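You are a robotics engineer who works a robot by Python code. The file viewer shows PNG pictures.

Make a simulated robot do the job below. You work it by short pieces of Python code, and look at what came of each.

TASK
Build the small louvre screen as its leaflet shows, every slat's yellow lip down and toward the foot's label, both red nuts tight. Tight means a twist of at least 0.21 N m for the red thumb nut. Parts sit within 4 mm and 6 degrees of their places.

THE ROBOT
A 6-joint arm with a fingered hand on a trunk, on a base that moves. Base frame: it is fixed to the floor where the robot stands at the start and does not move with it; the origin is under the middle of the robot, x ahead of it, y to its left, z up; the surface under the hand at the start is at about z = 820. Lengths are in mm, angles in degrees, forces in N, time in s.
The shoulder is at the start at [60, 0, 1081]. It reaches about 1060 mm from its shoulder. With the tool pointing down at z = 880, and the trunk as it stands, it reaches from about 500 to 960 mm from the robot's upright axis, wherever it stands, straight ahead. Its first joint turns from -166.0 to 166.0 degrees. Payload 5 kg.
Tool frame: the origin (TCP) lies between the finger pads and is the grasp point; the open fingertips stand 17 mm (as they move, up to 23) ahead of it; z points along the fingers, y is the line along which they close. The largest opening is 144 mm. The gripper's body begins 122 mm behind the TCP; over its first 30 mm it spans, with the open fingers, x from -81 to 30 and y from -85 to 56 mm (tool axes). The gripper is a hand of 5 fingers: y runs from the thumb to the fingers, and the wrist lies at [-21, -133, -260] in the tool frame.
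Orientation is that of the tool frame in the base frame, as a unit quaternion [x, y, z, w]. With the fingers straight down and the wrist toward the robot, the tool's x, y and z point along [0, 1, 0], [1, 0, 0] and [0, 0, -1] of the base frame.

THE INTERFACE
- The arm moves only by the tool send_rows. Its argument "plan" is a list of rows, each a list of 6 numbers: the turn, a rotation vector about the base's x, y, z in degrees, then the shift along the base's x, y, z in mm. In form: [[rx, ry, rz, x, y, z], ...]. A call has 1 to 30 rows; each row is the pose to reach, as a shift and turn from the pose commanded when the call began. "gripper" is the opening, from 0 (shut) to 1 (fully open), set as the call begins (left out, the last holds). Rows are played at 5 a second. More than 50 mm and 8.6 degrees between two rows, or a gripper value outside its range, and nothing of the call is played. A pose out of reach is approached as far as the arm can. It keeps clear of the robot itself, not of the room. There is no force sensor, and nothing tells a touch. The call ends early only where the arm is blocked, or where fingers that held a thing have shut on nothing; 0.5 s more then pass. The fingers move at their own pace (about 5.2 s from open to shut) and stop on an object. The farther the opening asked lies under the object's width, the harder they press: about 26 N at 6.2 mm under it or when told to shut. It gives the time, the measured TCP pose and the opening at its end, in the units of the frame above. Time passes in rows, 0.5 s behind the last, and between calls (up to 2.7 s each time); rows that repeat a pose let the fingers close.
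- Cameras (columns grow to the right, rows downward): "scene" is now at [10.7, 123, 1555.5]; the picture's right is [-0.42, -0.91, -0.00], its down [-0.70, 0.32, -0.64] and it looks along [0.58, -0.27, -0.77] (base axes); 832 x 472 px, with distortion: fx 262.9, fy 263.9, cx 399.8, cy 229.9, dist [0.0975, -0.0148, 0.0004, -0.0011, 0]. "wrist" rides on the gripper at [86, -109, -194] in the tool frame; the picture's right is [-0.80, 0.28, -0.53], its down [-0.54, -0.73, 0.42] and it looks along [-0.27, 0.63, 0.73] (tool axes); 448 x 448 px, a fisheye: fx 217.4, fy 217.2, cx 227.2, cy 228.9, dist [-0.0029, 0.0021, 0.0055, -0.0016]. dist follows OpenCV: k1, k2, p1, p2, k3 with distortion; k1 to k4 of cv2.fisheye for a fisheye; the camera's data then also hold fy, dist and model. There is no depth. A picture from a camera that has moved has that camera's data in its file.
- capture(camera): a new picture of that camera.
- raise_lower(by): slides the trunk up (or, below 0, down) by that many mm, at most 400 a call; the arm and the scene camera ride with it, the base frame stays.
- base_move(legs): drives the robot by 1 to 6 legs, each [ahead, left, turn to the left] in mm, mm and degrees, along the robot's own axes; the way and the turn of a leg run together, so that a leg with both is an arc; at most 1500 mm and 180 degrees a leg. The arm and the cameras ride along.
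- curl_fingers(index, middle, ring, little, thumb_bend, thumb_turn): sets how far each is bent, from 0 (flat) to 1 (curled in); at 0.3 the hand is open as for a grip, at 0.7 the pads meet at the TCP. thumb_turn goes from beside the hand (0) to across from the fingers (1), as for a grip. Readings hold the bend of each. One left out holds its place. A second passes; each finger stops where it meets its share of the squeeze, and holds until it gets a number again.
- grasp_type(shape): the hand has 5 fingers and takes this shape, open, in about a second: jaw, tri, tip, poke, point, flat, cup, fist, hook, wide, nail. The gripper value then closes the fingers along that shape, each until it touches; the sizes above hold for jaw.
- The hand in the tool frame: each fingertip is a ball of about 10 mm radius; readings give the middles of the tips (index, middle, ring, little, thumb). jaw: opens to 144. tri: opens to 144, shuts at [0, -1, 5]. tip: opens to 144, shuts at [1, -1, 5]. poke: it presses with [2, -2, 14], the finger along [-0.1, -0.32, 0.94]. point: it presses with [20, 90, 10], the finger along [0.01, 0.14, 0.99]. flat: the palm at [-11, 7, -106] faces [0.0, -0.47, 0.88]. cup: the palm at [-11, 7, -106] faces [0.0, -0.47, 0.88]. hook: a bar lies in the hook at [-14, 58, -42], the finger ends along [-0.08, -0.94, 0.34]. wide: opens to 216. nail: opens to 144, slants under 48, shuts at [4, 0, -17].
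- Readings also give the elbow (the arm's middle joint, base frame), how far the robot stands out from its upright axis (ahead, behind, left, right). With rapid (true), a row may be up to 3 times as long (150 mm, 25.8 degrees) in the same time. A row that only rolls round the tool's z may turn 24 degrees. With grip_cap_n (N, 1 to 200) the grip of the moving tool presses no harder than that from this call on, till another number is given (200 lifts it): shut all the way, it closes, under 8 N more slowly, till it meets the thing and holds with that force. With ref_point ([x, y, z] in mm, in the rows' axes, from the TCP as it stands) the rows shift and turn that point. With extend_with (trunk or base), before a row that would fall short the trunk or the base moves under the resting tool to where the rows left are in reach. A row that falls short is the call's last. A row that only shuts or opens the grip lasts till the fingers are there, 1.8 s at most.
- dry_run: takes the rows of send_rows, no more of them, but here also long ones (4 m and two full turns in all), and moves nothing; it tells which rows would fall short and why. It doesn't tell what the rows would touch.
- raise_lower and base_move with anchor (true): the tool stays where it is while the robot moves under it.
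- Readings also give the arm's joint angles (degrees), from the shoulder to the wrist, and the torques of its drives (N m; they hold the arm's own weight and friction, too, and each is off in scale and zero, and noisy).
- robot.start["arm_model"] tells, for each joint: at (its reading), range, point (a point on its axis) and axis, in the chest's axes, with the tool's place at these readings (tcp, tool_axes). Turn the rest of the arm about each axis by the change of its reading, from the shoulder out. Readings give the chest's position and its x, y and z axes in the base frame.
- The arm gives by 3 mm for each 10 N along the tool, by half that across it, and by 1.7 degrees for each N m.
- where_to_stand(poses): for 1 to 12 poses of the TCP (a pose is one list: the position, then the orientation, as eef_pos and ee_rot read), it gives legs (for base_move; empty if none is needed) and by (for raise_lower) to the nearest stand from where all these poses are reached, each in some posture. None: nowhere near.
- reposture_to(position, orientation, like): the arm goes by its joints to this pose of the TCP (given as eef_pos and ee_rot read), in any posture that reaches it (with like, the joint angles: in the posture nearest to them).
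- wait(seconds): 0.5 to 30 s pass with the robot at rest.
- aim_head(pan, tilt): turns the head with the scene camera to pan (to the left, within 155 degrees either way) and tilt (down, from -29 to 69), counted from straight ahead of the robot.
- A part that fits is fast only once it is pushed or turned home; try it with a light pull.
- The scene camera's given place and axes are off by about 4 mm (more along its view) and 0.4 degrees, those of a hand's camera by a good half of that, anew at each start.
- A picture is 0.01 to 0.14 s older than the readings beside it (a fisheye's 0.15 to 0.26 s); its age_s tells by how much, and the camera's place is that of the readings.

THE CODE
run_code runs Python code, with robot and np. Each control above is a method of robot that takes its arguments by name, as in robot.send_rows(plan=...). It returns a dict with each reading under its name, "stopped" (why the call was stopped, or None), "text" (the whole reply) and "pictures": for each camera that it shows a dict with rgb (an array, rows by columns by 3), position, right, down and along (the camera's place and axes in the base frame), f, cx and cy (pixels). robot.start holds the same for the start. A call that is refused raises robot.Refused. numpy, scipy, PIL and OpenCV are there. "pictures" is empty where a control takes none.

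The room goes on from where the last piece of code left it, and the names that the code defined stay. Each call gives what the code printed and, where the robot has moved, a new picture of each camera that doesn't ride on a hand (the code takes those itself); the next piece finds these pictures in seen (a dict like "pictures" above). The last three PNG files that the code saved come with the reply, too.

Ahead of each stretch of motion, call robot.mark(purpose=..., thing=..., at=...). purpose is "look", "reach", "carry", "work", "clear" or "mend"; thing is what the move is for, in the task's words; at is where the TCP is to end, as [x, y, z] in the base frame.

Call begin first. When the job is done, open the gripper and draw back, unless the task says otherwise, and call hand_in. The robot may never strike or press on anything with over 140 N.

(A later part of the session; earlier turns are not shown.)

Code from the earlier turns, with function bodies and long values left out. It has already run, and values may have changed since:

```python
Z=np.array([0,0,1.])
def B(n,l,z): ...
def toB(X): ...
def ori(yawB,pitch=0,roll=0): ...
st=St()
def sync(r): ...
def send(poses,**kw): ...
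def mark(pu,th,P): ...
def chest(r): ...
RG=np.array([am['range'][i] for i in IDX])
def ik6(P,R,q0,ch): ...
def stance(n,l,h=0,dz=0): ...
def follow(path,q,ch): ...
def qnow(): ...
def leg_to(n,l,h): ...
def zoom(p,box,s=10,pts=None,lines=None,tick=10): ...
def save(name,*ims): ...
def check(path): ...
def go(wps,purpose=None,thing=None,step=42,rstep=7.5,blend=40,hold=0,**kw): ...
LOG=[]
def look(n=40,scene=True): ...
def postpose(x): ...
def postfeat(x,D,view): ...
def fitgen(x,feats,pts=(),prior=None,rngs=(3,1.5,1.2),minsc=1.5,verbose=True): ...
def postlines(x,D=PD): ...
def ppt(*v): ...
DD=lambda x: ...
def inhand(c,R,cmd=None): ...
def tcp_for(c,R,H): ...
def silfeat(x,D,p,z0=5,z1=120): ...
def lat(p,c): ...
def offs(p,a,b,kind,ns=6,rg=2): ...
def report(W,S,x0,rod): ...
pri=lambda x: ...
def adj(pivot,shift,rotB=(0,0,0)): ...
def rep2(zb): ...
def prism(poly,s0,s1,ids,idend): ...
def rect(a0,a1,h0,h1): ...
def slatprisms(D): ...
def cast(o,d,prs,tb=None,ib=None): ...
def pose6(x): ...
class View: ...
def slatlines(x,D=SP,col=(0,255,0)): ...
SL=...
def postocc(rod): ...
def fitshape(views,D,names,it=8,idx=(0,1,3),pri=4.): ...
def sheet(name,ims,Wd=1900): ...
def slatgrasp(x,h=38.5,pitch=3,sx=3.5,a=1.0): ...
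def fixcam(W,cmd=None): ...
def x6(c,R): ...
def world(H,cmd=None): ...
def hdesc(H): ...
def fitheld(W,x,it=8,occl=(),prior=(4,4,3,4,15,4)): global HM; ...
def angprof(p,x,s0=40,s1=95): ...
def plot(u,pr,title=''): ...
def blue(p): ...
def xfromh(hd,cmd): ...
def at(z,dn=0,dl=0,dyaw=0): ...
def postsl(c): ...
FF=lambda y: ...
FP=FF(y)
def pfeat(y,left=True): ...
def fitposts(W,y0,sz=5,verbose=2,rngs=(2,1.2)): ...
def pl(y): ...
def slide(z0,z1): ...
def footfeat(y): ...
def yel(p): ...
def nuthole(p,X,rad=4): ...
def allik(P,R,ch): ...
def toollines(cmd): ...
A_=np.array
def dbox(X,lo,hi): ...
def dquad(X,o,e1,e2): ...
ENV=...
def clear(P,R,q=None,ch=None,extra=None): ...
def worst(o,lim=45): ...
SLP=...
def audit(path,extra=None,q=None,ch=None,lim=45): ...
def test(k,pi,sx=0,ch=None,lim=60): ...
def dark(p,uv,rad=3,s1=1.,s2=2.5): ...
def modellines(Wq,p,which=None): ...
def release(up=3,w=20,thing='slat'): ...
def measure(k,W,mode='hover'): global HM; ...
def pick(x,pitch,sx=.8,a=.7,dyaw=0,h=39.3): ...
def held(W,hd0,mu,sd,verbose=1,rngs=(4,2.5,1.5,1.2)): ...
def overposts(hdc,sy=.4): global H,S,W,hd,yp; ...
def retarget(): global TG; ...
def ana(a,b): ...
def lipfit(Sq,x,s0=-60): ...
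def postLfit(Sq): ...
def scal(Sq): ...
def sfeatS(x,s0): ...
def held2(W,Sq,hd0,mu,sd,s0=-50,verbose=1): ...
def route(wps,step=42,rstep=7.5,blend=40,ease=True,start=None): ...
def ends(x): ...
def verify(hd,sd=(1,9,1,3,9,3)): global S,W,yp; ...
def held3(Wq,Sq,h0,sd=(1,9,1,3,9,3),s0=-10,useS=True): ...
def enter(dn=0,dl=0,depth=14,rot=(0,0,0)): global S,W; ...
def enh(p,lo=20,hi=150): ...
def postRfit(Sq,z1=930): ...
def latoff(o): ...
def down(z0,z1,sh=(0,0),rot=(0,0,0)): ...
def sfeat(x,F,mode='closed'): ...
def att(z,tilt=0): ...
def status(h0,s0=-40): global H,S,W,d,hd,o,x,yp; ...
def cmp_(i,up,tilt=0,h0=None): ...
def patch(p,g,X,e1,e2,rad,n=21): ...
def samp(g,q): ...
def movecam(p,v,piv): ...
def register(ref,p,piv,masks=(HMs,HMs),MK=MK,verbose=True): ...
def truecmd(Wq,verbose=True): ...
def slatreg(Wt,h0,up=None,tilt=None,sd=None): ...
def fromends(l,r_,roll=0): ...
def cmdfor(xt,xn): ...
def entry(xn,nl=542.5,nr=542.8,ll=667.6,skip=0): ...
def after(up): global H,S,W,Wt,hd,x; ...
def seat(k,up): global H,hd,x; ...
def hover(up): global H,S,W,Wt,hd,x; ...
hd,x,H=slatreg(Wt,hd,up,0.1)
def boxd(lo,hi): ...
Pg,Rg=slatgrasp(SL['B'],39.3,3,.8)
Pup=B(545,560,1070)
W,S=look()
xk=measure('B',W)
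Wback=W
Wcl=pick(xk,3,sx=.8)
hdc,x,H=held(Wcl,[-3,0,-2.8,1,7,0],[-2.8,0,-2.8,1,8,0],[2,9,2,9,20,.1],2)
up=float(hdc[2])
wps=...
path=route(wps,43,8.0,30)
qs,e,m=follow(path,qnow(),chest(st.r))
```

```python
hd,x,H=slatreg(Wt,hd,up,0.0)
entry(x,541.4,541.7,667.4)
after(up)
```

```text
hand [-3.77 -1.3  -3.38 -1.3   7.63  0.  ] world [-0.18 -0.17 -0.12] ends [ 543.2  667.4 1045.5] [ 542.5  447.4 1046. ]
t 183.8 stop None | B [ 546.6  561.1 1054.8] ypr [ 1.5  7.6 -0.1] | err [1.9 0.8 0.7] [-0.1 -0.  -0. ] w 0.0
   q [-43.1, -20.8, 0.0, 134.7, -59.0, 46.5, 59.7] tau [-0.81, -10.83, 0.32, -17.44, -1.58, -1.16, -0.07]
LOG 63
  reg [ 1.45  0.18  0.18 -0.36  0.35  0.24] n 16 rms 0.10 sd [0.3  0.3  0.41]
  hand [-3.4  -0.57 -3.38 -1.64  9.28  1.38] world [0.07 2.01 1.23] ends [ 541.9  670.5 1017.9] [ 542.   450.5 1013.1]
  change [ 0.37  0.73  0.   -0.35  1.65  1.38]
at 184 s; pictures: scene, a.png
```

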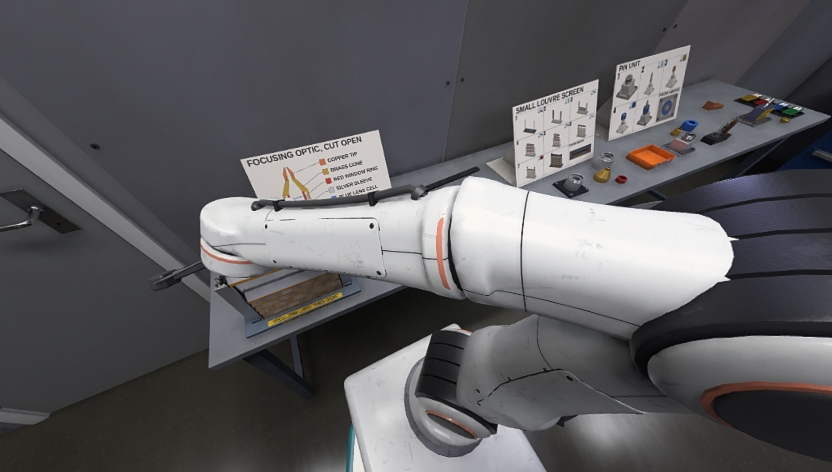

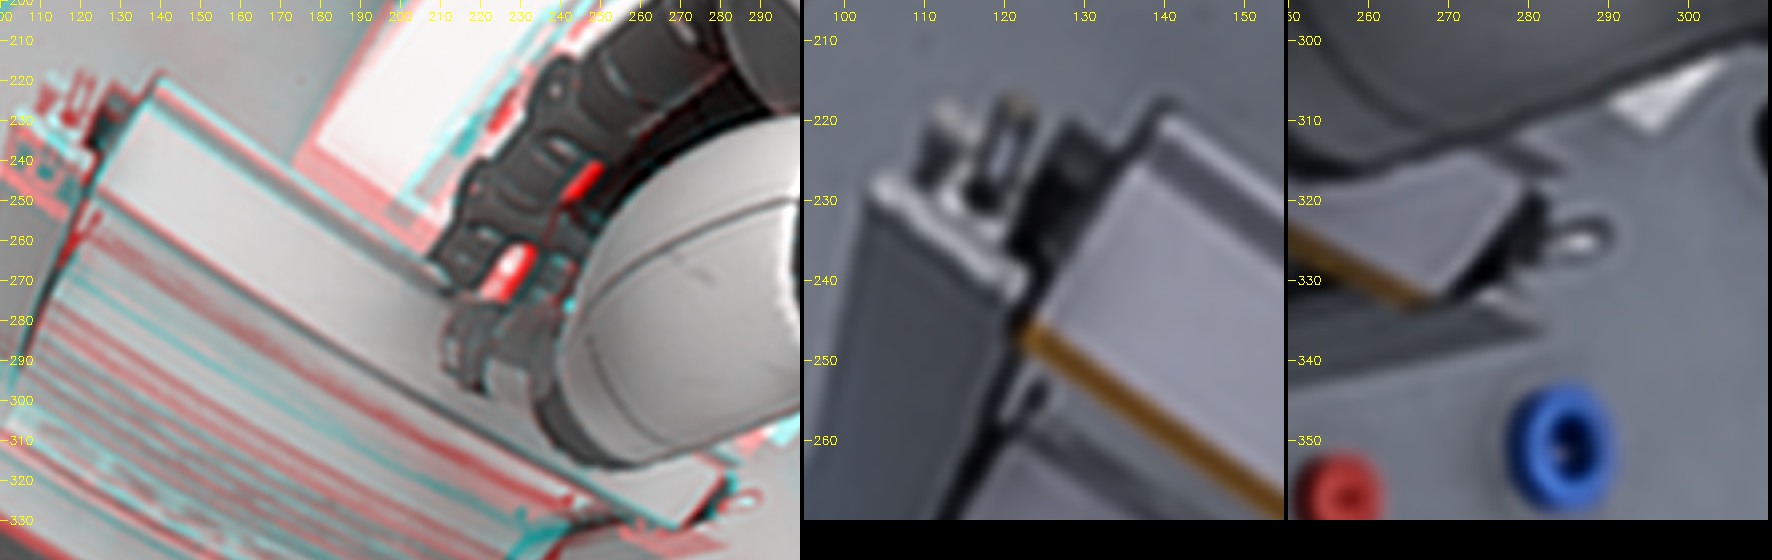

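```python
P=st.P+B(-.4,-2.3,0); mark('carry','slat',P); send([(st.P+B(-.2,-1.4,.3),st.R),(P,st.R),(P-.3*Z,st.R)])
after(up)
```

```text
t 184.5 stop None | B [ 544.6  558.2 1052.6] ypr [ 1.6  7.6 -0.3] | err [ 0.3  0.3 -1.2] [-0.3  0.   0.1] w 0.0
   q [-42.9, -21.1, 0.0, 135.0, -58.9, 46.3, 59.4] tau [-0.21, -11.54, 0.31, -17.12, -1.59, -1.27, 0.0]
LOG 64
  reg [ 1.49  0.72  0.43 -0.16  0.17  0.21] n 17 rms 0.10 sd [0.3  0.3  0.44]
  hand [-3.45 -0.49 -3.38 -1.7   9.23  0.75] world [-0.01  1.79  0.82] ends [ 541.8  668.6 1017. ] [ 541.6  448.6 1013.8]
  change [-0.05  0.07  0.   -0.06 -0.05 -0.63]
at 185 s; pictures: scene, a.png
```

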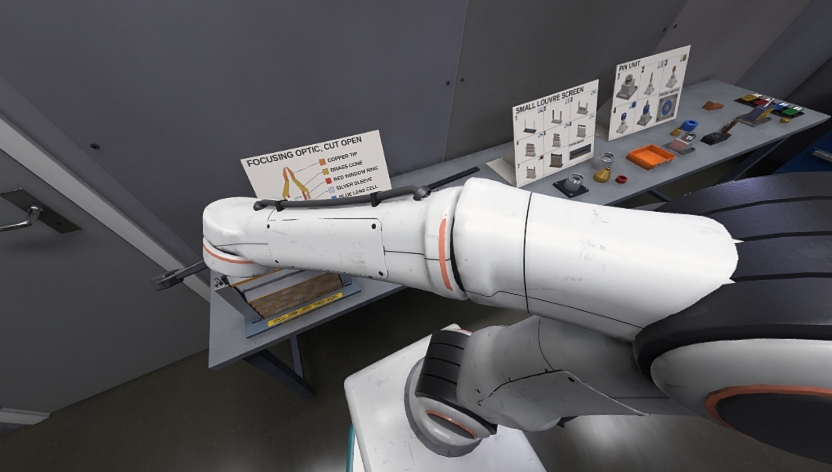

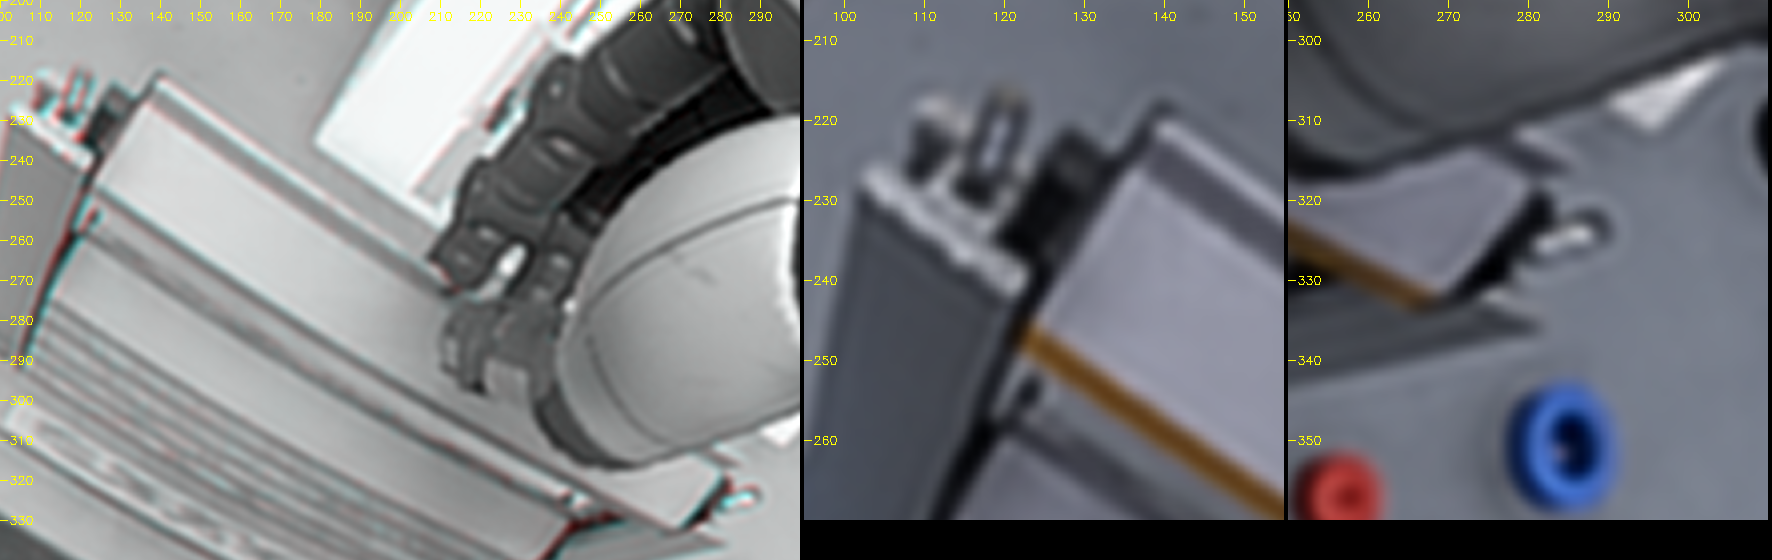

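```python
path=[cmdfor(A_([542.0,558.3,x[2]-dz,0,x[4]*(1-t),x[5]*(1-.6*t)]),x) for t,dz in ((.4,2),(.8,4.8),(.8,5))]
mark('carry','slat',path[-1][0]); send(path); after(up)
```

```text
t 185.5 stop None | B [ 543.7  558.8 1048.8] ypr [ 1.7  9.  -0.6] | err [ 0.1  0.9 -0. ] [-0.2  0.1  0.1] w 0.0
   q [-44.0, -21.2, 0.0, 136.4, -62.5, 46.1, 63.3] tau [-1.28, -10.24, 0.13, -16.38, -1.41, -0.85, 0.0]
LOG 65
  reg [ 1.4  -0.03  0.01 -0.17  0.26  0.15] n 17 rms 0.16 sd [0.29 0.29 0.52]
  hand [-3.84  0.69 -3.38 -2.03  9.98  1.17] world [-0.38  1.19  0.89] ends [ 541.8  669.  1011.6] [ 540.2  449.  1008.2]
  change [-0.39  1.18 -0.   -0.33  0.75  0.42]
at 185 s; pictures: scene, a.png
```

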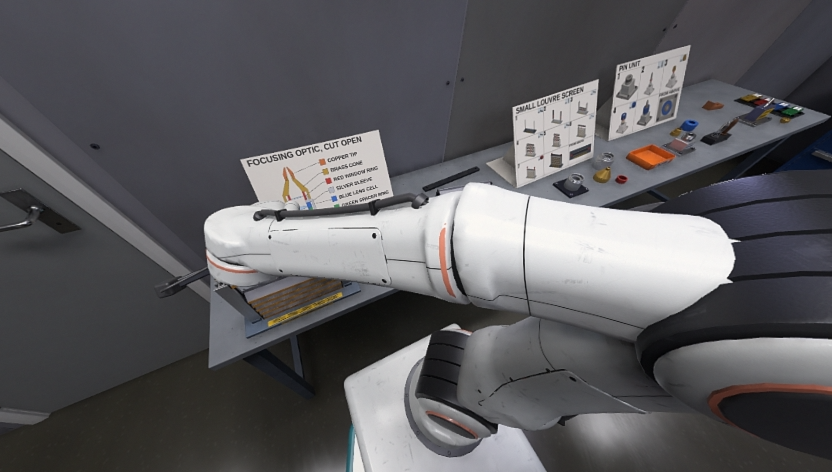

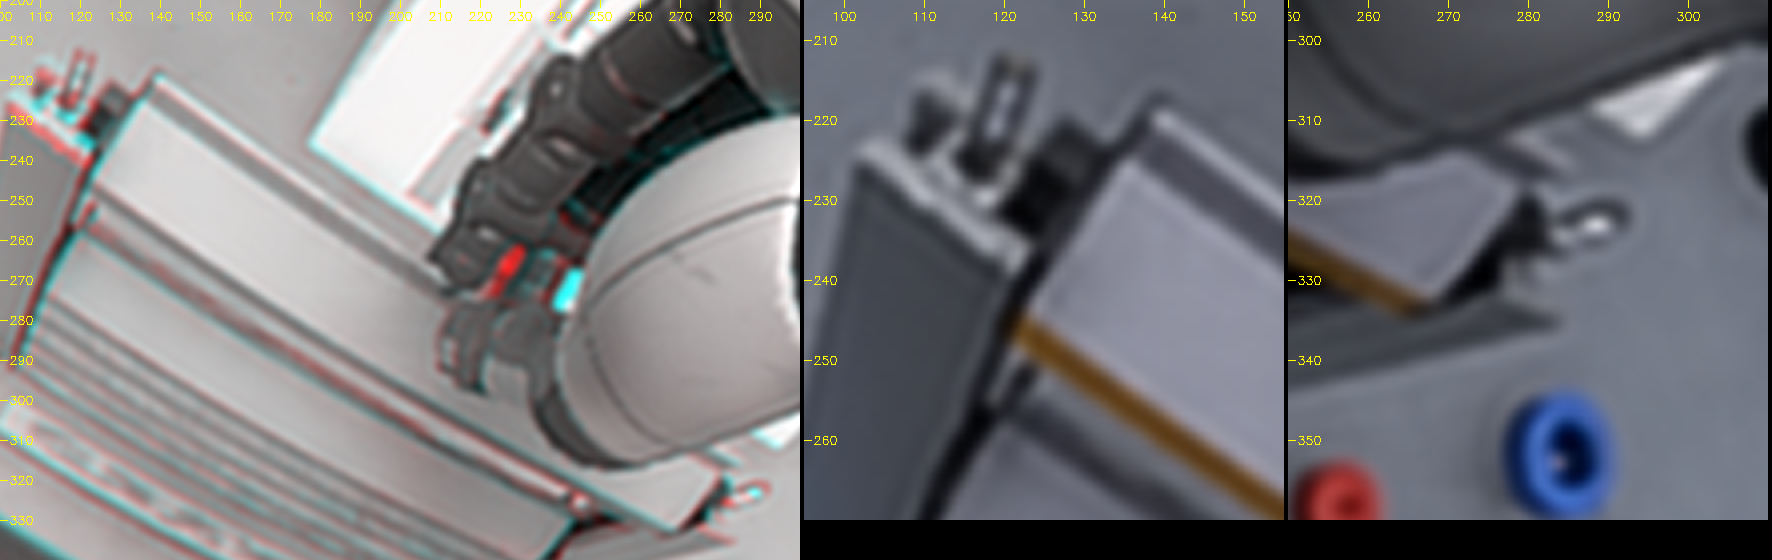

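```python
zt=834.5+24*5
path=[cmdfor(A_([542.2,558.5,z,x[3]*(1-t),x[4]*(1-.3*t),x[5]*(1-.7*t)]),x) for t,z in ((.5,1002),(1,986),(1,970),(1,959),(1,zt+.3),(1,zt))]
assert check(path); mark('carry','slat',path[-1][0]); send(path)
W,S=look(); held(W,hd,hd,[.5,9,.01,3,20,3],0)
save('b.png',zoom(W,(95,180,330,360),4))
```

```text
rows 6 ik err 0.0 margin 6 maxstep 4 end q [-44. -16. 141. -72.  40.  78.]
t 187.1 stop None | B [544.  558.1 993.1] ypr [ 2.3  9.2 -0.9] | err [-0.6  0.3 -0.3] [0.1 0.2 0.2] w 0.0
   q [-44.0, -16.5, 0.0, 141.2, -71.6, 39.6, 77.9] tau [-1.24, -11.83, 0.36, -15.93, -1.15, -0.9, 0.05]
LOG 66
 world [541.62 557.01 954.56  -1.18   0.29  -0.47]
at 187 s; pictures: scene, b.png
```

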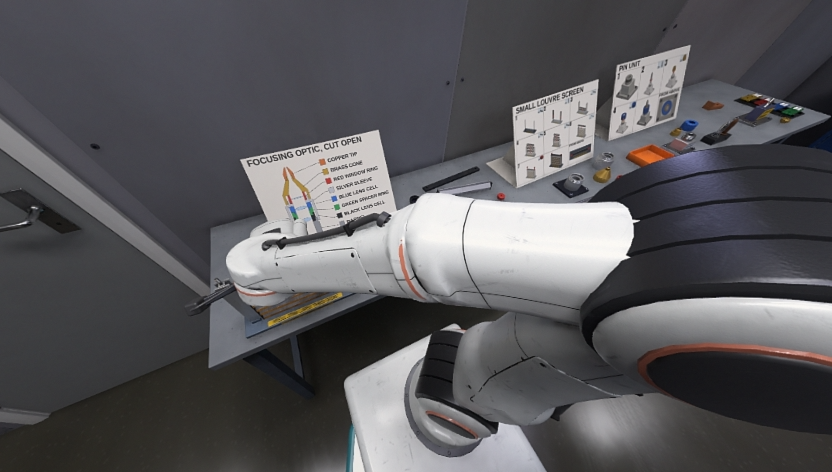

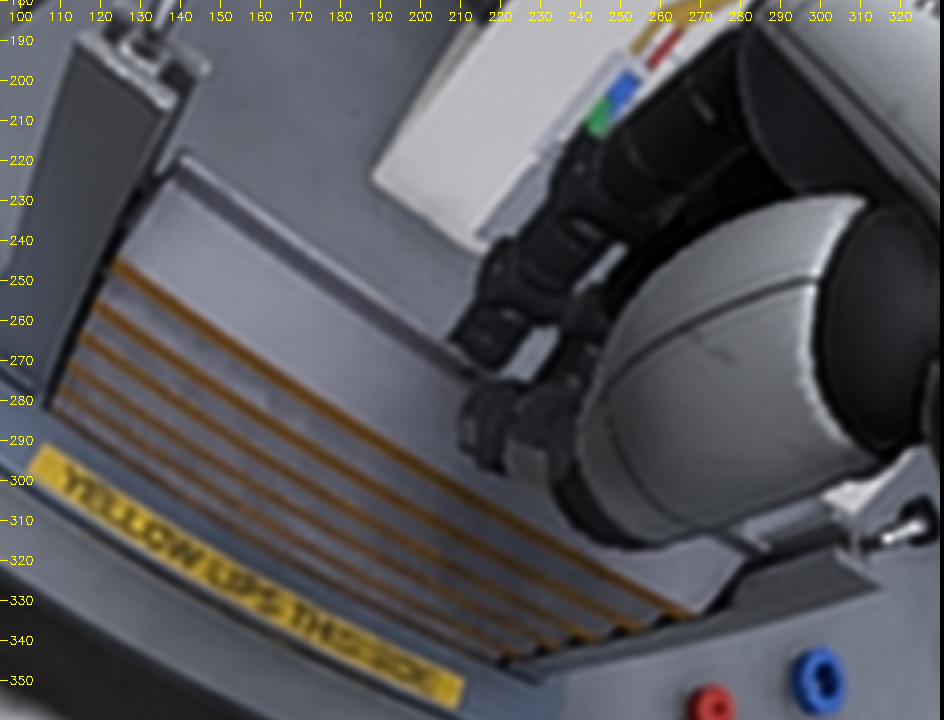

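```python
def yawrange(P,ch,pitch=0,mar=7):
    qs=[q for q in allik(P,ori(0,pitch),ch) if q[4]>0]
    if not qs: return None
    out=[]; mx=0
    for s in (1,-1):
        q=qs[0]; y=0
        while abs(y)<330:
            qn,e=ik6(P,ori(y+s*6,pitch),q,ch)
            if e>.5 or np.minimum(qn-RG[:,0],RG[:,1]-qn).min()<mar or qn[2]<22: break
            mx=max(mx,np.abs(qn-q).max()); q=qn; y+=s*6
        out.append(y)
    return out,round(mx)
SL['F']=[743.5,-121,820,169.25-360,0,0]
for stn in [(150,150,0,0),(170,170,0,0),(175,200,0,0),(175,230,0,0),(200,200,0,0),(200,240,0,0),(220,260,0,0),(200,240,0,60),(220,260,0,60)]:
    ch=stance(*stn); print('stance',stn)
    test('F',-1,.8,ch)
    for nm,P,R in (('bar',B(832,-120,835),ori(5,0)),('slat7',B(545,559,1015),ori(0,9)),('barpl',B(543,559,1032),ori(0,0)),('nut1',B(553,309,835),ori(0,0)),('nut1b',B(553,309,835),ori(60,0)),('nut2',B(650,-229,835),ori(0,0))):
        qs=[q for q in allik(P,R,ch) if q[4]>0]; print('   ',nm,qs[0].round() if qs else None,end='')
    print('\n    yaw R',yawrange(B(542,434,1040),ch),'L',yawrange(B(542,685,1040),ch))
W60=LOG[60][0] if isinstance(LOG[60],(tuple,list)) else LOG[60]
print(type(LOG[60]))
save('a.png',zoom(Wback,(35,110,70,145),16),zoom(Wback,(115,15,170,75),10))
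```

```text
stance (150, 150, 0, 0)
F pitch -1 sx 0.8 [ 23.  58.  53. -55. 131. 121.] {'wall': (33, 'wrist')}
    bar [ 32.  37.  95.  45.  31. -88.]    slat7 [-67.   2. 120. -73.  62.  84.]    barpl [-63.   2. 114. -59.  63.  68.]    nut1 [ -33.   -3.  154. -106.   23.  123.]    nut1b [  -6.    3.  147.   71.   34. -135.]    nut2 [  53.   28.  110.   52.   38. -113.]
    yaw R ([150, -174], 16) L ([168, -72], 14)
stance (170, 170, 0, 0)
F pitch -1 sx 0.8 [ 25.  56.  57. -54. 128. 121.] {'wall': (33, 'wrist')}
    bar [ 34.  37.  96.  46.  33. -92.]    slat7 [-69.  -2. 124. -73.  63.  85.]    barpl [-64.  -3. 119. -59.  63.  69.]    nut1 [ -32.   -7.  159. -108.   22.  124.]    nut1b [  -3.    0.  150.   69.   36. -137.]    nut2 [  56.   29.  109.   50.   41. -115.]
    yaw R ([144, -174], 16) L ([168, -78], 14)
stance (175, 200, 0, 0)
F pitch -1 sx 0.8 [ 27.  58.  54. -56. 130. 118.] {'wall': (33, 'wrist')}
    bar [ 37.  38.  93.  43.  35. -93.]    slat7 [-68.  -7. 129. -73.  62.  85.]    barpl [-63.  -7. 123. -59.  62.  68.]    nut1 [ -25.  -11.  162. -115.   18.  127.]    nut1b [   4.   -0.  151.   64.   40. -140.]    nut2 [  58.   31.  104.   46.   43. -114.]
    yaw R ([12, -180], 9) L ([168, -90], 15)
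stance (175, 230, 0, 0)
F pitch -1 sx 0.8 [ 29.  61.  47. -61. 134. 112.] {'wall': (33, 'wrist')}
    bar [ 39.  41.  88.  41.  38. -93.]    slat7 [-66. -11. 133. -73.  61.  84.]    barpl [-60. -12. 127. -58.  61.  67.]    nut1 [ -17.  -13.  164. -126.   14.  134.]    nut1b [  10.    0.  151.   59.   43. -142.]    nut2 [  60.   35.   99.   43.   46. -113.]
    yaw R ([0, -180], 7) L ([162, -96], 15)
stance (200, 200, 0, 0)
F pitch -1 sx 0.8 [ 28.  53.  62. -53. 123. 121.] {'wall': (33, 'wrist')}
    bar [ 39.  36.  97.  46.  35. -97.]    slat7 [-71.  -8. 131. -73.  65.  86.]    barpl [-66.  -9. 125. -60.  65.  70.]    nut1 [ -29.  -15.  166. -108.   20.  122.]    nut1b [   4.   -4.  155.   64.   40. -140.]    nut2 [  60.   30.  107.   46.   44. -118.]
    yaw R ([0, -174], 6) L ([168, -90], 15)
stance (200, 240, 0, 0)
F pitch -1 sx 0.8 [ 31.  57.  55. -57. 128. 116.] {'wall': (33, 'wrist')}
    bar [ 42.  39.  91.  42.  39. -97.]    slat7 [-69. -15. 136. -73.  64.  85.]    barpl [-63. -15. 131. -59.  63.  68.]    nut1 [ -16.  -18.  168. -122.   13.  129.]    nut1b [  13.   -3.  154.   57.   45. -144.]    nut2 [  62.   34.  100.   42.   48. -116.]
    yaw R ([0, 0], 0) L ([168, -108], 15)
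stance (220, 260, 0, 0)
F pitch -1 sx 0.8 [ 33.  56.  57. -57. 125. 115.] {'wall': (33, 'wrist')}
    bar [  44.   39.   92.   42.   41. -100.]    slat7 [-71. -19. 140. -73.  66.  84.]    barpl [-65. -20. 134. -59.  65.  68.]    nut1 [ -11.  -25.  172. -121.    9.  126.]    nut1b [  19.   -5.  157.   52.   48. -147.]    nut2 [  65.   35.   98.   40.   50. -117.]
    yaw R ([0, 0], 0) L ([168, -162], 16)
stance (200, 240, 0, 60)
F pitch -1 sx 0.8 [ 31.  62.  55. -53. 120. 121.] {'wall': (33, 'wrist')}
    bar [  42.   45.   91.   50.   35. -105.]    slat7 [-69.  -8. 140. -78.  57.  98.]    barpl [-63. -10. 135. -62.  55.  80.]    nut1 [ -16.    3.  167. -167.   32.  166.]    nut1b [  13.   11.  154.   75.   41. -165.]    nut2 [  62.   41.   99.   49.   44. -123.]
    yaw R ([0, 0], 0) L ([168, -156], 20)
stance (220, 260, 0, 60)
F pitch -1 sx 0.8 [ 33.  61.  58. -52. 118. 121.] {'wall': (33, 'wrist')}
    bar [  44.   45.   91.   50.   37. -108.]    slat7 [-71. -13. 144. -78.  59.  98.]    barpl [-65. -15. 140. -62.  56.  80.]    nut1 [ -11.    0.  171. -174.   33.  168.]    nut1b [  19.   10.  156.   71.   43. -167.]    nut2 [  65.   42.   97.   47.   46. -124.]
    yaw R ([0, 0], 0) L ([168, -156], 21)
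<class 'tuple'>
at 187 s; pictures: a.png
```

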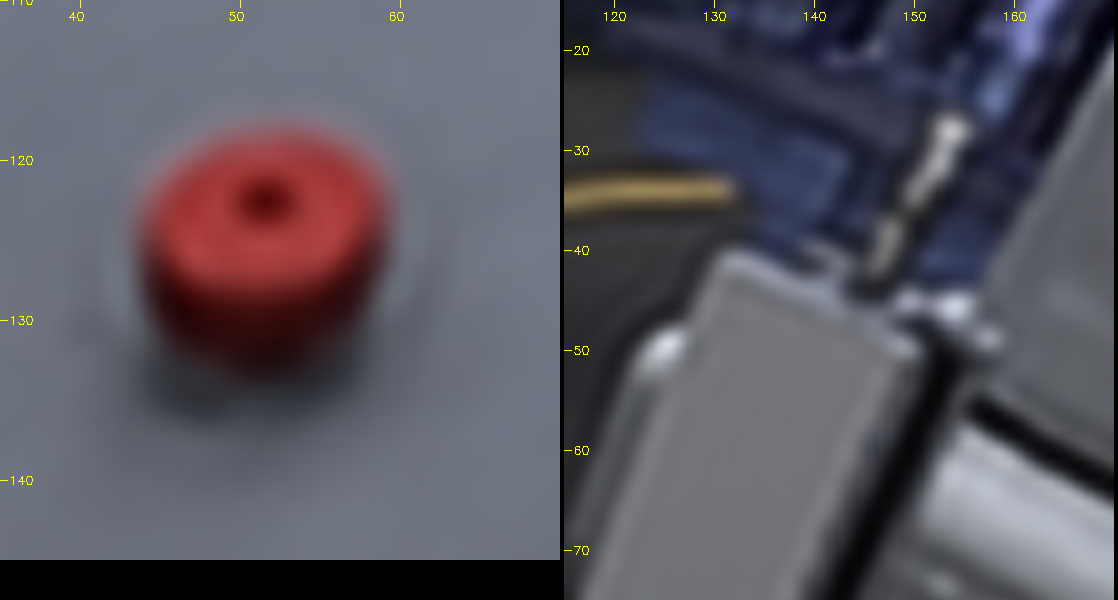

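```python
ENV['stack']=boxd([512,445,820],[556,672,1016])
ch=stance(143,160)
Pup=B(545,560,1085)
P1=Pup+B(143,160,0)-B(100,327,0)
Pg,Rg=slatgrasp(SL['F'],39.3,-1,.8)
q0=[q for q in allik(P1,st.R,ch) if q[4]>0][0]
for wps in ([(B(640,200,1040),ori(-75,0)),(B(700,0,975),ori(-150,-4)),(Pg+42*Z,Rg)],[(B(630,180,1030),ori(-70,0)),(B(700,-30,965),ori(-150,-6)),(Pg+42*Z,Rg)]):
    path=route(wps,45,8.2,40,start=(P1,st.R)); q1=audit([(P1,st.R)]+path+[(Pg,Rg)],None,q0,ch,70)
    qs,e,m=follow(path,q0,ch); print(np.round(qs).max(0),np.round(qs).min(0),np.abs(np.diff(qs,axis=0)).max(0).round())
print(yawrange(B(542,434,1040),ch),yawrange(B(542,685,1040),ch))
```

```text
rows 28 ik 0.0 margin 14 end [ 23.  61.  48. -58. 135. 118.] {'postR': (56, 'thumb', 0.0), 'rodR': (45, 'thumb', 0.0), 'leaf2': (69, 'cam', 0.97), 'wall': (33, 'wrist', 0.92)}
[ 23.  58. 132. -57. 142. 113.] [-44. -22.  47. -67.  54.  60.] [3. 7. 9. 2. 7. 5.]
rows 28 ik 0.0 margin 14 end [ 23.  61.  48. -58. 135. 118.] {'postR': (56, 'thumb', 0.0), 'rodR': (45, 'thumb', 0.0), 'leaf2': (69, 'cam', 0.97), 'wall': (33, 'wrist', 0.92)}
[ 23.  58. 133. -55. 142. 113.] [-44. -22.  47. -66.  54.  59.] [4. 7. 9. 3. 8. 4.]
([144, -180], 16) ([162, -72], 14)
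at 187 s; pictures: none, as the robot has not moved
```

```python
release(1,18)
r=go([(B(545,560,1086),ori(0,7))],'clear','slat',step=42)
W,S=look(); Wsix=W
p0=toB(st.P)
lg,Pend=leg_to(143,160,0); print(lg)
mark('reach','slat',Pg+42*Z)
r=robot.base_move(legs=[lg]); print(r['stopped'],r['robot x, y, heading'],toB(A_(list(r['robot x, y, heading'][:2])+[0]))); sync(r); print(toB(st.P),toB(st.P)-p0)
W,S=look(); Wmid=W
wps=[(B(630,180,1030),ori(-70,0)),(B(700,-30,965),ori(-150,-6)),(Pg+42*Z,Rg)]
audit([(st.P,st.R)]+route(wps,45,8.2,40)+[(Pg,Rg)],lim=60)
r=go(wps,'reach','slat',blend=40,step=45,rstep=8.2)
W,S=look(); xk=measure('F',W)
save('a.png',zoom(W,(0,0,448,448),2),zoom(Wmid,(0,0,448,448),2))
```

```text
t 188.1 stop None | B [545.7 558.4 994.4] ypr [ 2.1  9.2 -0.9] | err [ 1.1  0.6 -0. ] [0.1 0.2 0.1] w 9.2
   q [-44.0, -16.5, 0.0, 141.1, -71.6, 39.8, 77.9] tau [-0.61, -11.63, 0.24, -15.76, -1.43, -0.49, 0.04]
rows 5 ik err 0.0 margin 8 maxstep 8 end q [-43. -22. 131. -56.  52.  54.]
t 189.3 stop None | B [ 544.2  560.5 1085.6] ypr [0.1 6.9 0.1] | err [-0.8  0.5 -0.4] [0.1 0.1 0.1] w 18.7
   q [-43.2, -21.9, 0.0, 130.7, -56.2, 52.1, 53.4] tau [-0.14, -10.06, 0.23, -16.77, -1.52, -1.44, -0.02]
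LOG 67
[43.07302509611011, -163.46335398084813, -0.19999999999999574]
None [205.4, 55.1, -33.8] [140.03 160.05   0.  ]
[ 588.56  394.25 1085.  ] [  43.56 -165.75   -1.  ]
LOG 68
rows 28 ik 0.0 margin 16 end [ 23.  61.  47. -58. 135. 117.] {'postR': (56, 'thumb', 0.0), 'rodR': (45, 'thumb', 0.0), 'wall': (33, 'wrist', 0.92)}
rows 26 ik err 0.0 margin 16 maxstep 10 end q [ 23.  59.  46. -64. 143. 111.]
t 197.1 stop None | B [ 742.3 -121.6  903.2] ypr [169.6  -1.    0. ] | err [-0.1 -0.   1.9] [-0.   0.   0.3] w 18.7
   q [23.2, 58.0, 0.0, 47.0, -63.3, 142.0, 111.4] tau [-0.7, -37.73, 0.31, -12.74, -0.42, 0.81, 0.01]
LOG 69
render fit [ 743.42 -118.05 -191.14] line fit [ 743.78 -117.76 -191.17]
at 197 s; pictures: scene, a.png
```

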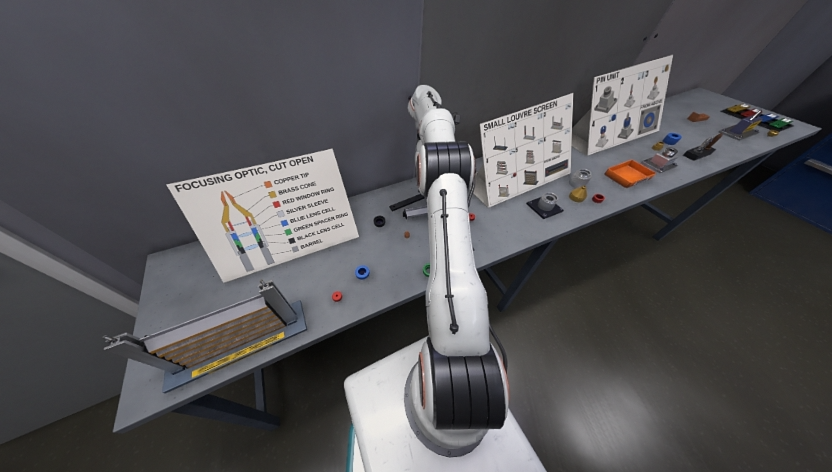

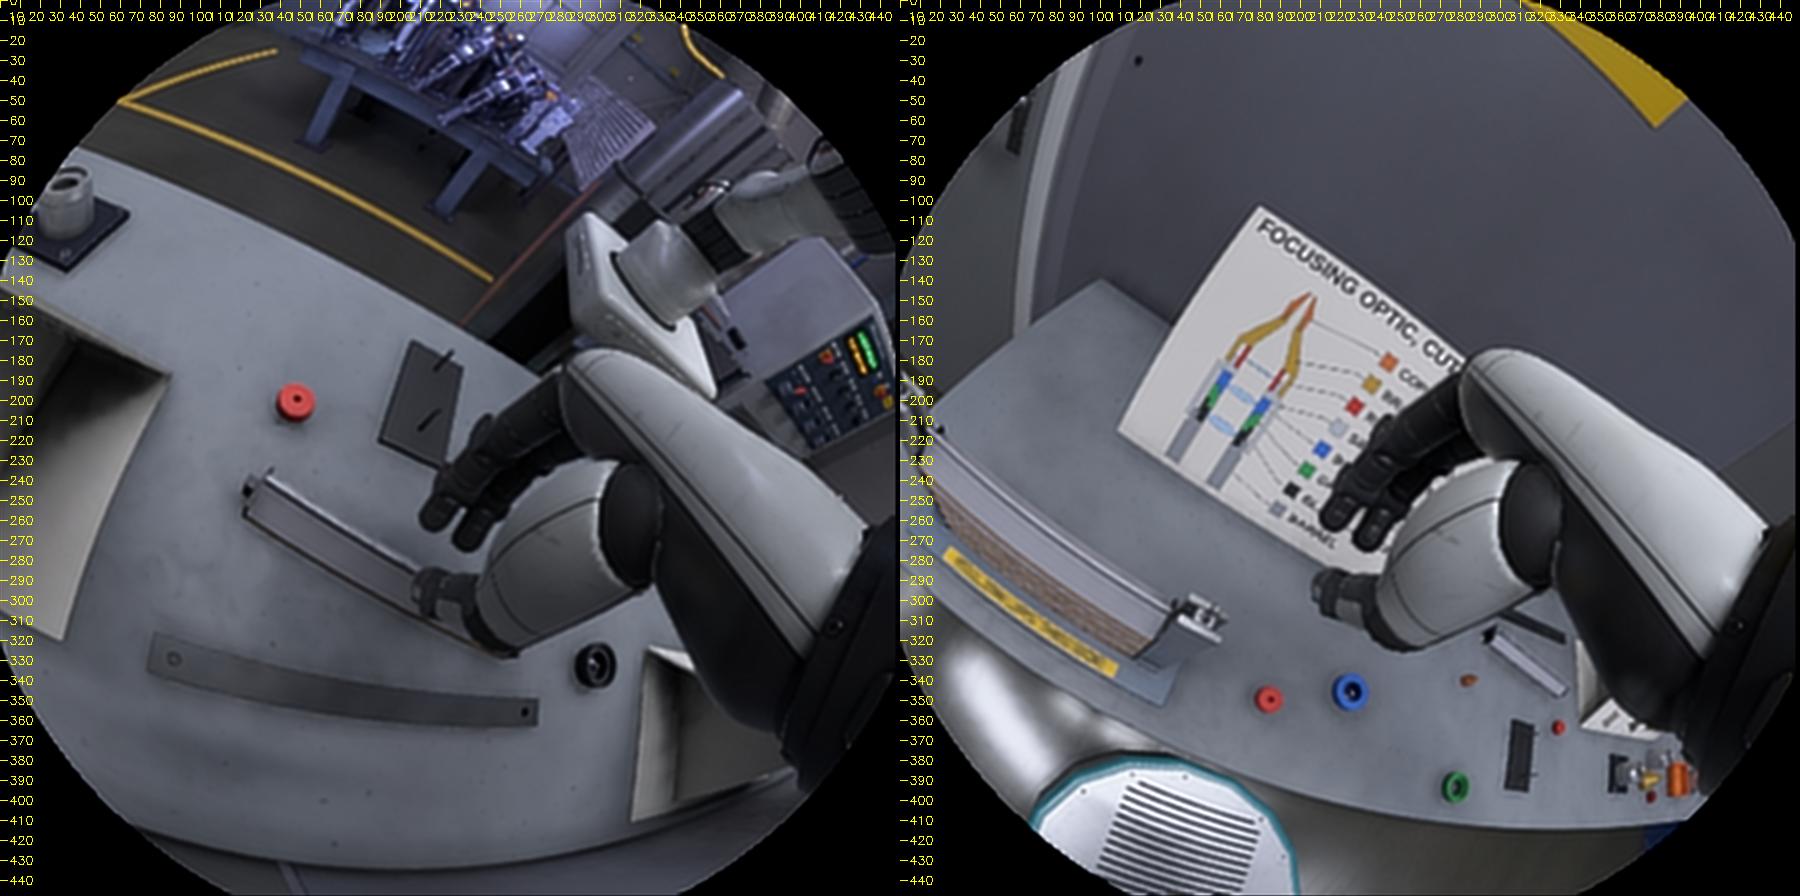

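```python
WF=W; SF=S
Wcl=pick(xk,-1,sx=.8)
hdc,x,H=held(Wcl,[-3,0,-2.8,1,7,0],[-2.8,0,-2.8,1,8,0],[2,9,2,9,20,.1],2); print(hdc)
save('a.png',zoom(Wcl,(50,170,310,420),4))
up=float(hdc[2])
TG=A_([542.3,558.3,1017,0,0,0])
wps=[(st.P+B(-6,2,55),ori(-190,-3)),(B(690,-20,990),ori(-150,-6)),(B(610,220,1095),ori(-70,1)),(B(555,470,1112),ori(-10,7)),att(1066),att(1047)]
path=route(wps,45,8.2,36)
audit([(st.P,st.R)]+path,(H,SLP),lim=60); audit([(st.P,st.R)]+path[:-4],(H,SLP),lim=60)
qs,e,m=follow(path,qnow(),chest(st.r)); print(len(path),np.round(qs).max(0),np.round(qs).min(0),np.abs(np.diff(qs,axis=0)).max(0).round())
```

```text
rows 5 ik err 0.0 margin 23 maxstep 3 end q [ 23.  61.  48. -58. 135. 118.]
t 198.3 stop None | B [ 743.1 -118.4  859.2] ypr [169.   -1.   -0.1] | err [ 0.1 -0.  -0.1] [ 0.1 -0.   0.1] w 18.7
   q [23.0, 60.4, 0.0, 48.7, -57.5, 134.7, 117.9] tau [-0.4, -38.44, 0.06, -12.82, -0.39, 0.93, 0.0]
t 200.6 stop None | B [ 742.8 -118.3  859.7] ypr [169.   -1.   -0.1] | err [-0.1  0.2  0.4] [ 0.1 -0.   0.1] w 0.2
   q [23.1, 60.4, 0.0, 48.6, -57.5, 134.8, 117.9] tau [-0.27, -37.36, 0.22, -12.42, -0.55, 0.65, -0.03]
[[12.8, 5.8, 5.3], [-11.3, 6.8, 5.0], [-35.5, -6.8, -93.0], [-51.5, -8.2, -99.7], [0.5, -11.4, 4.2]]
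LOG 70
fit [-6.02  3.61  0.    1.56  2.46  0.  ] 
 sd [0.22 0.14 0.38 0.09 0.38 0.15]
[[-0.1, -0.1, -0.0, -0.0], [-0.0, 0.0, 0.1, 0.1], [-0.0, -0.0, -0.0, -0.0, -0.0, 0.0], [0.0, -0.0], [0.1, -0.0], [0.1, -0.1], [-0.2, 0.0, 0.1, 0.0, -0.0, 0.0]]
 world [ 750.22 -123.48  824.47  170.4     3.46    0.03]
[-6.02  3.61  0.    1.56  2.46  0.  ]
rows 28 ik 0.0 margin 27 end [-62.  -3. 112. -61.  69.  63.] {'postR': (30, 'load', 0.99), 'rodR': (7, 'load', 0.98), 'postL': (30, 'load', 0.99), 'rodL': (9, 'load', 0.99), 'wall': (32, 'wrist', 0.0), 'stack': (31, 'load', 0.99)}
rows 24 ik 0.0 margin 27 end [-58. -13. 119. -68.  77.  67.] {'postR': (54, 'load', 0.9), 'rodR': (31, 'load', 0.93), 'wall': (32, 'wrist', 0.0), 'stack': (56, 'load', 0.9)}
27 [ 23.  57. 120. -56. 135. 117.] [-62. -14.  51. -69.  69.  62.] [5. 8. 8. 4. 6. 4.]
at 201 s; pictures: scene, a.png
```

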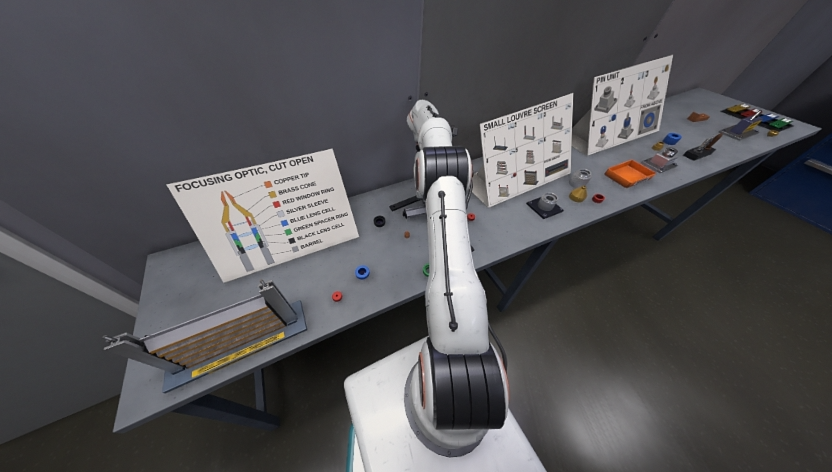

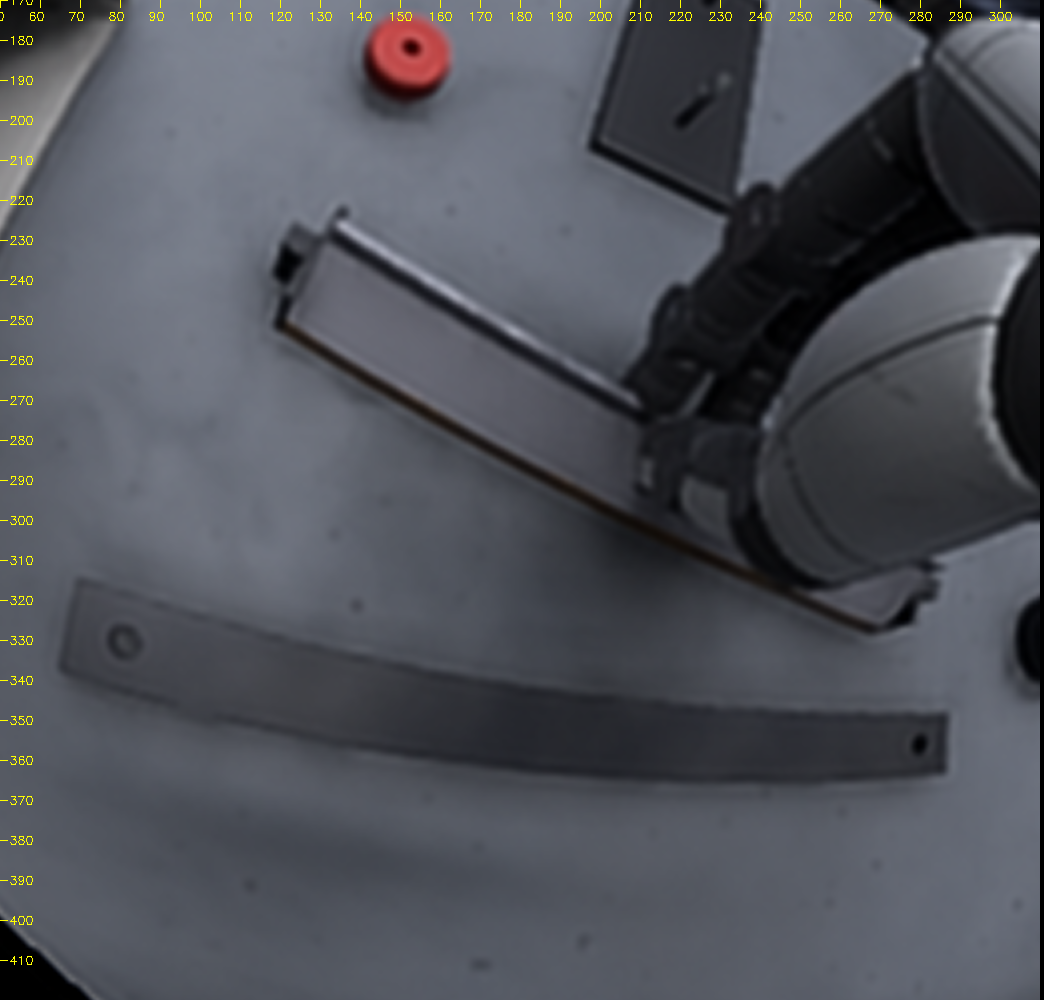

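```python
print(FP)
for u in (-3,-2,-1):
    held(Wcl,[-4.5,2,u,1.5,6,0],[-2.8,0,u,1,8,0],[2,9,.01,9,20,.1],2)
save('a.png',zoom(ana(LOG[55][0],Wcl),(100,200,300,345),5),zoom(Wcl,(110,215,150,260),16))
save('b.png',zoom(LOG[55][0],(110,215,150,260),16),zoom(LOG[61][0],(110,215,150,260),16))
```

```text
{'Lb': np.float64(106.19828563764392), 'af': np.float64(-16.677561897784553), 'hd': np.float64(30.334550564641358), 'ht': 38}
fit [-4.44 -0.02 -3.    1.79  3.4   0.45] 
 sd [0.1  0.21 0.02 0.1  0.33 0.19]
[[-0.1, -0.1, -0.0, -0.0], [0.1, 0.1, 0.1, 0.1], [-0.0, -0.1, -0.0, -0.1, -0.0, -0.0], [-0.4, 0.1], [0.1, -0.1], [0.2, 0.1], [-0.1, -0.0, -0.0, 0.0, -0.0, 0.5]]
 world [ 749.94 -119.98  821.48  170.63    4.4     0.48]
fit [-4.96  1.94 -2.    1.57  3.23  0.01] 
 sd [0.1  0.38 0.01 0.09 0.33 0.15]
[[-0.1, -0.1, -0.0, -0.0], [0.0, 0.1, 0.2, 0.1], [-0.0, -0.1, -0.0, -0.1, -0.0, -0.0], [0.1, -0.0], [0.1, -0.1], [-0.1, 0.0, 0.0, 0.0, -0.0, 0.0]]
 world [ 750.   -121.73  822.48  170.4     4.23    0.04]
fit [-5.49  3.76 -1.    1.39  3.04 -0.33] 
 sd [0.1  0.17 0.02 0.1  0.33 0.19]
[[-0.1, -0.1, -0.0, -0.0], [0.0, 0.1, 0.1, 0.1], [0.0, -0.0, -0.0, -0.0, -0.0, -0.0], [0.1, 0.0], [0.2, 0.0], [-0.1, -0.2], [-0.1, 0.0, 0.0, 0.0, -0.0, -0.3]]
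 world [ 750.08 -123.4   823.48  170.22    4.04   -0.3 ]
at 201 s; pictures: a.png, b.png
```

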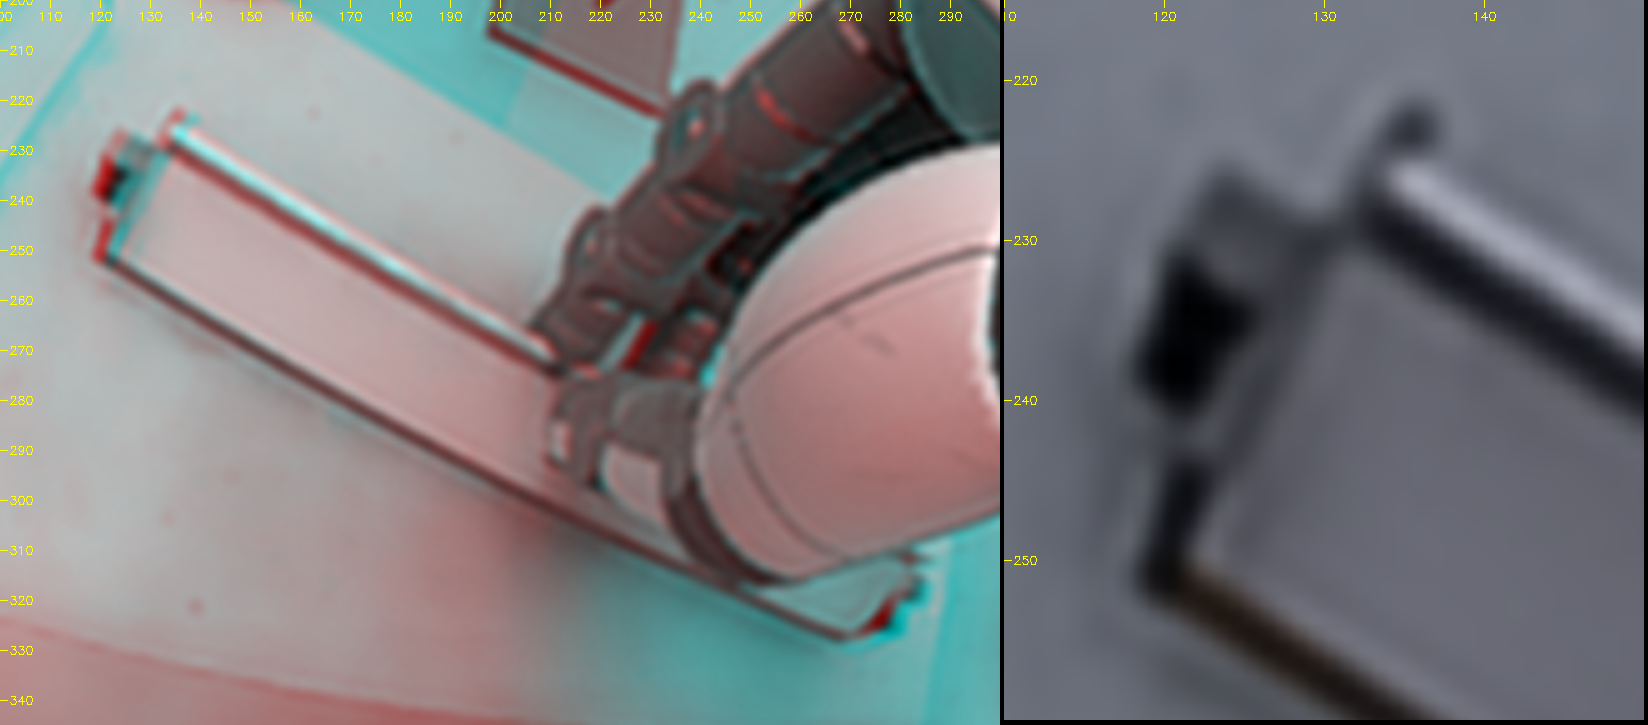

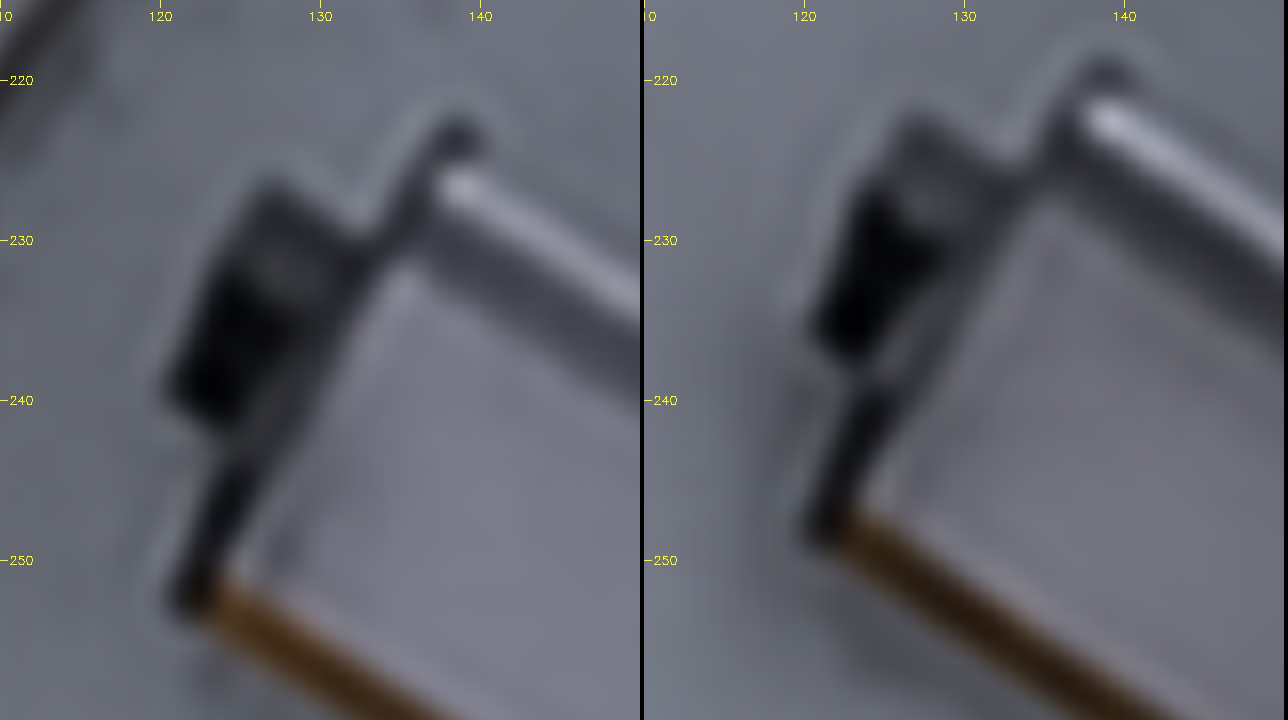

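```python
up=-2.6; hdc=A_([-4.2,.3,up,1.6,6,0]); x,H=xfromh(hdc,Wcl['cmd'])
wps=[(st.P+B(-6,2,55),ori(-190,-3)),(B(690,-20,990),ori(-150,-6)),(B(610,220,1095),ori(-70,1)),(B(555,470,1112),ori(-10,7)),att(1066),att(1047)]
r=go(wps,'carry','slat',45,8.2,36)
hover(up)
save('b.png',zoom(ana(LOG[56][0],W),(80,200,310,370),5))
```

```text
rows 28 ik err 0.0 margin 27 maxstep 8 end q [-64.  -3. 113. -66.  69.  68.]
t 207.2 stop None | B [ 547.2  558.1 1085.3] ypr [-1.9  5.9  0.3] | err [1.  0.3 0.3] [ 0.2  0.1 -0.2] w 0.2
   q [-63.9, -3.1, 0.0, 113.3, -65.4, 69.0, 68.1] tau [-0.28, -19.17, 0.17, -16.34, -2.1, -0.94, -0.05]
LOG 71
  reg [-0.3   0.26 -0.09  0.11  0.13 -0.07] n 17 rms 0.10 sd [0.46 0.32 0.52]
  posts [ 541.56  683.47  541.06  432.2  1015.95]
  hand [-4.16 -0.14 -3.63  1.16  5.45 -1.04] world [-0.51 -0.42 -0.88] ends [ 543.4  667.6 1044.2] [ 541.4  447.6 1047.6]
  hand [-4.74 -0.44 -2.6   1.46  4.78 -0.45] world [-0.22 -1.1  -0.33] ends [ 542.5  667.6 1046.2] [ 541.7  447.6 1047.5]
  hand [-4.78 -0.65 -2.6   1.55  4.74 -0.2 ] world [-0.12 -1.13 -0.09] ends [ 542.3  667.6 1046.7] [ 541.8  447.6 1047. ]
at 207 s; pictures: scene, a.png, b.png
```

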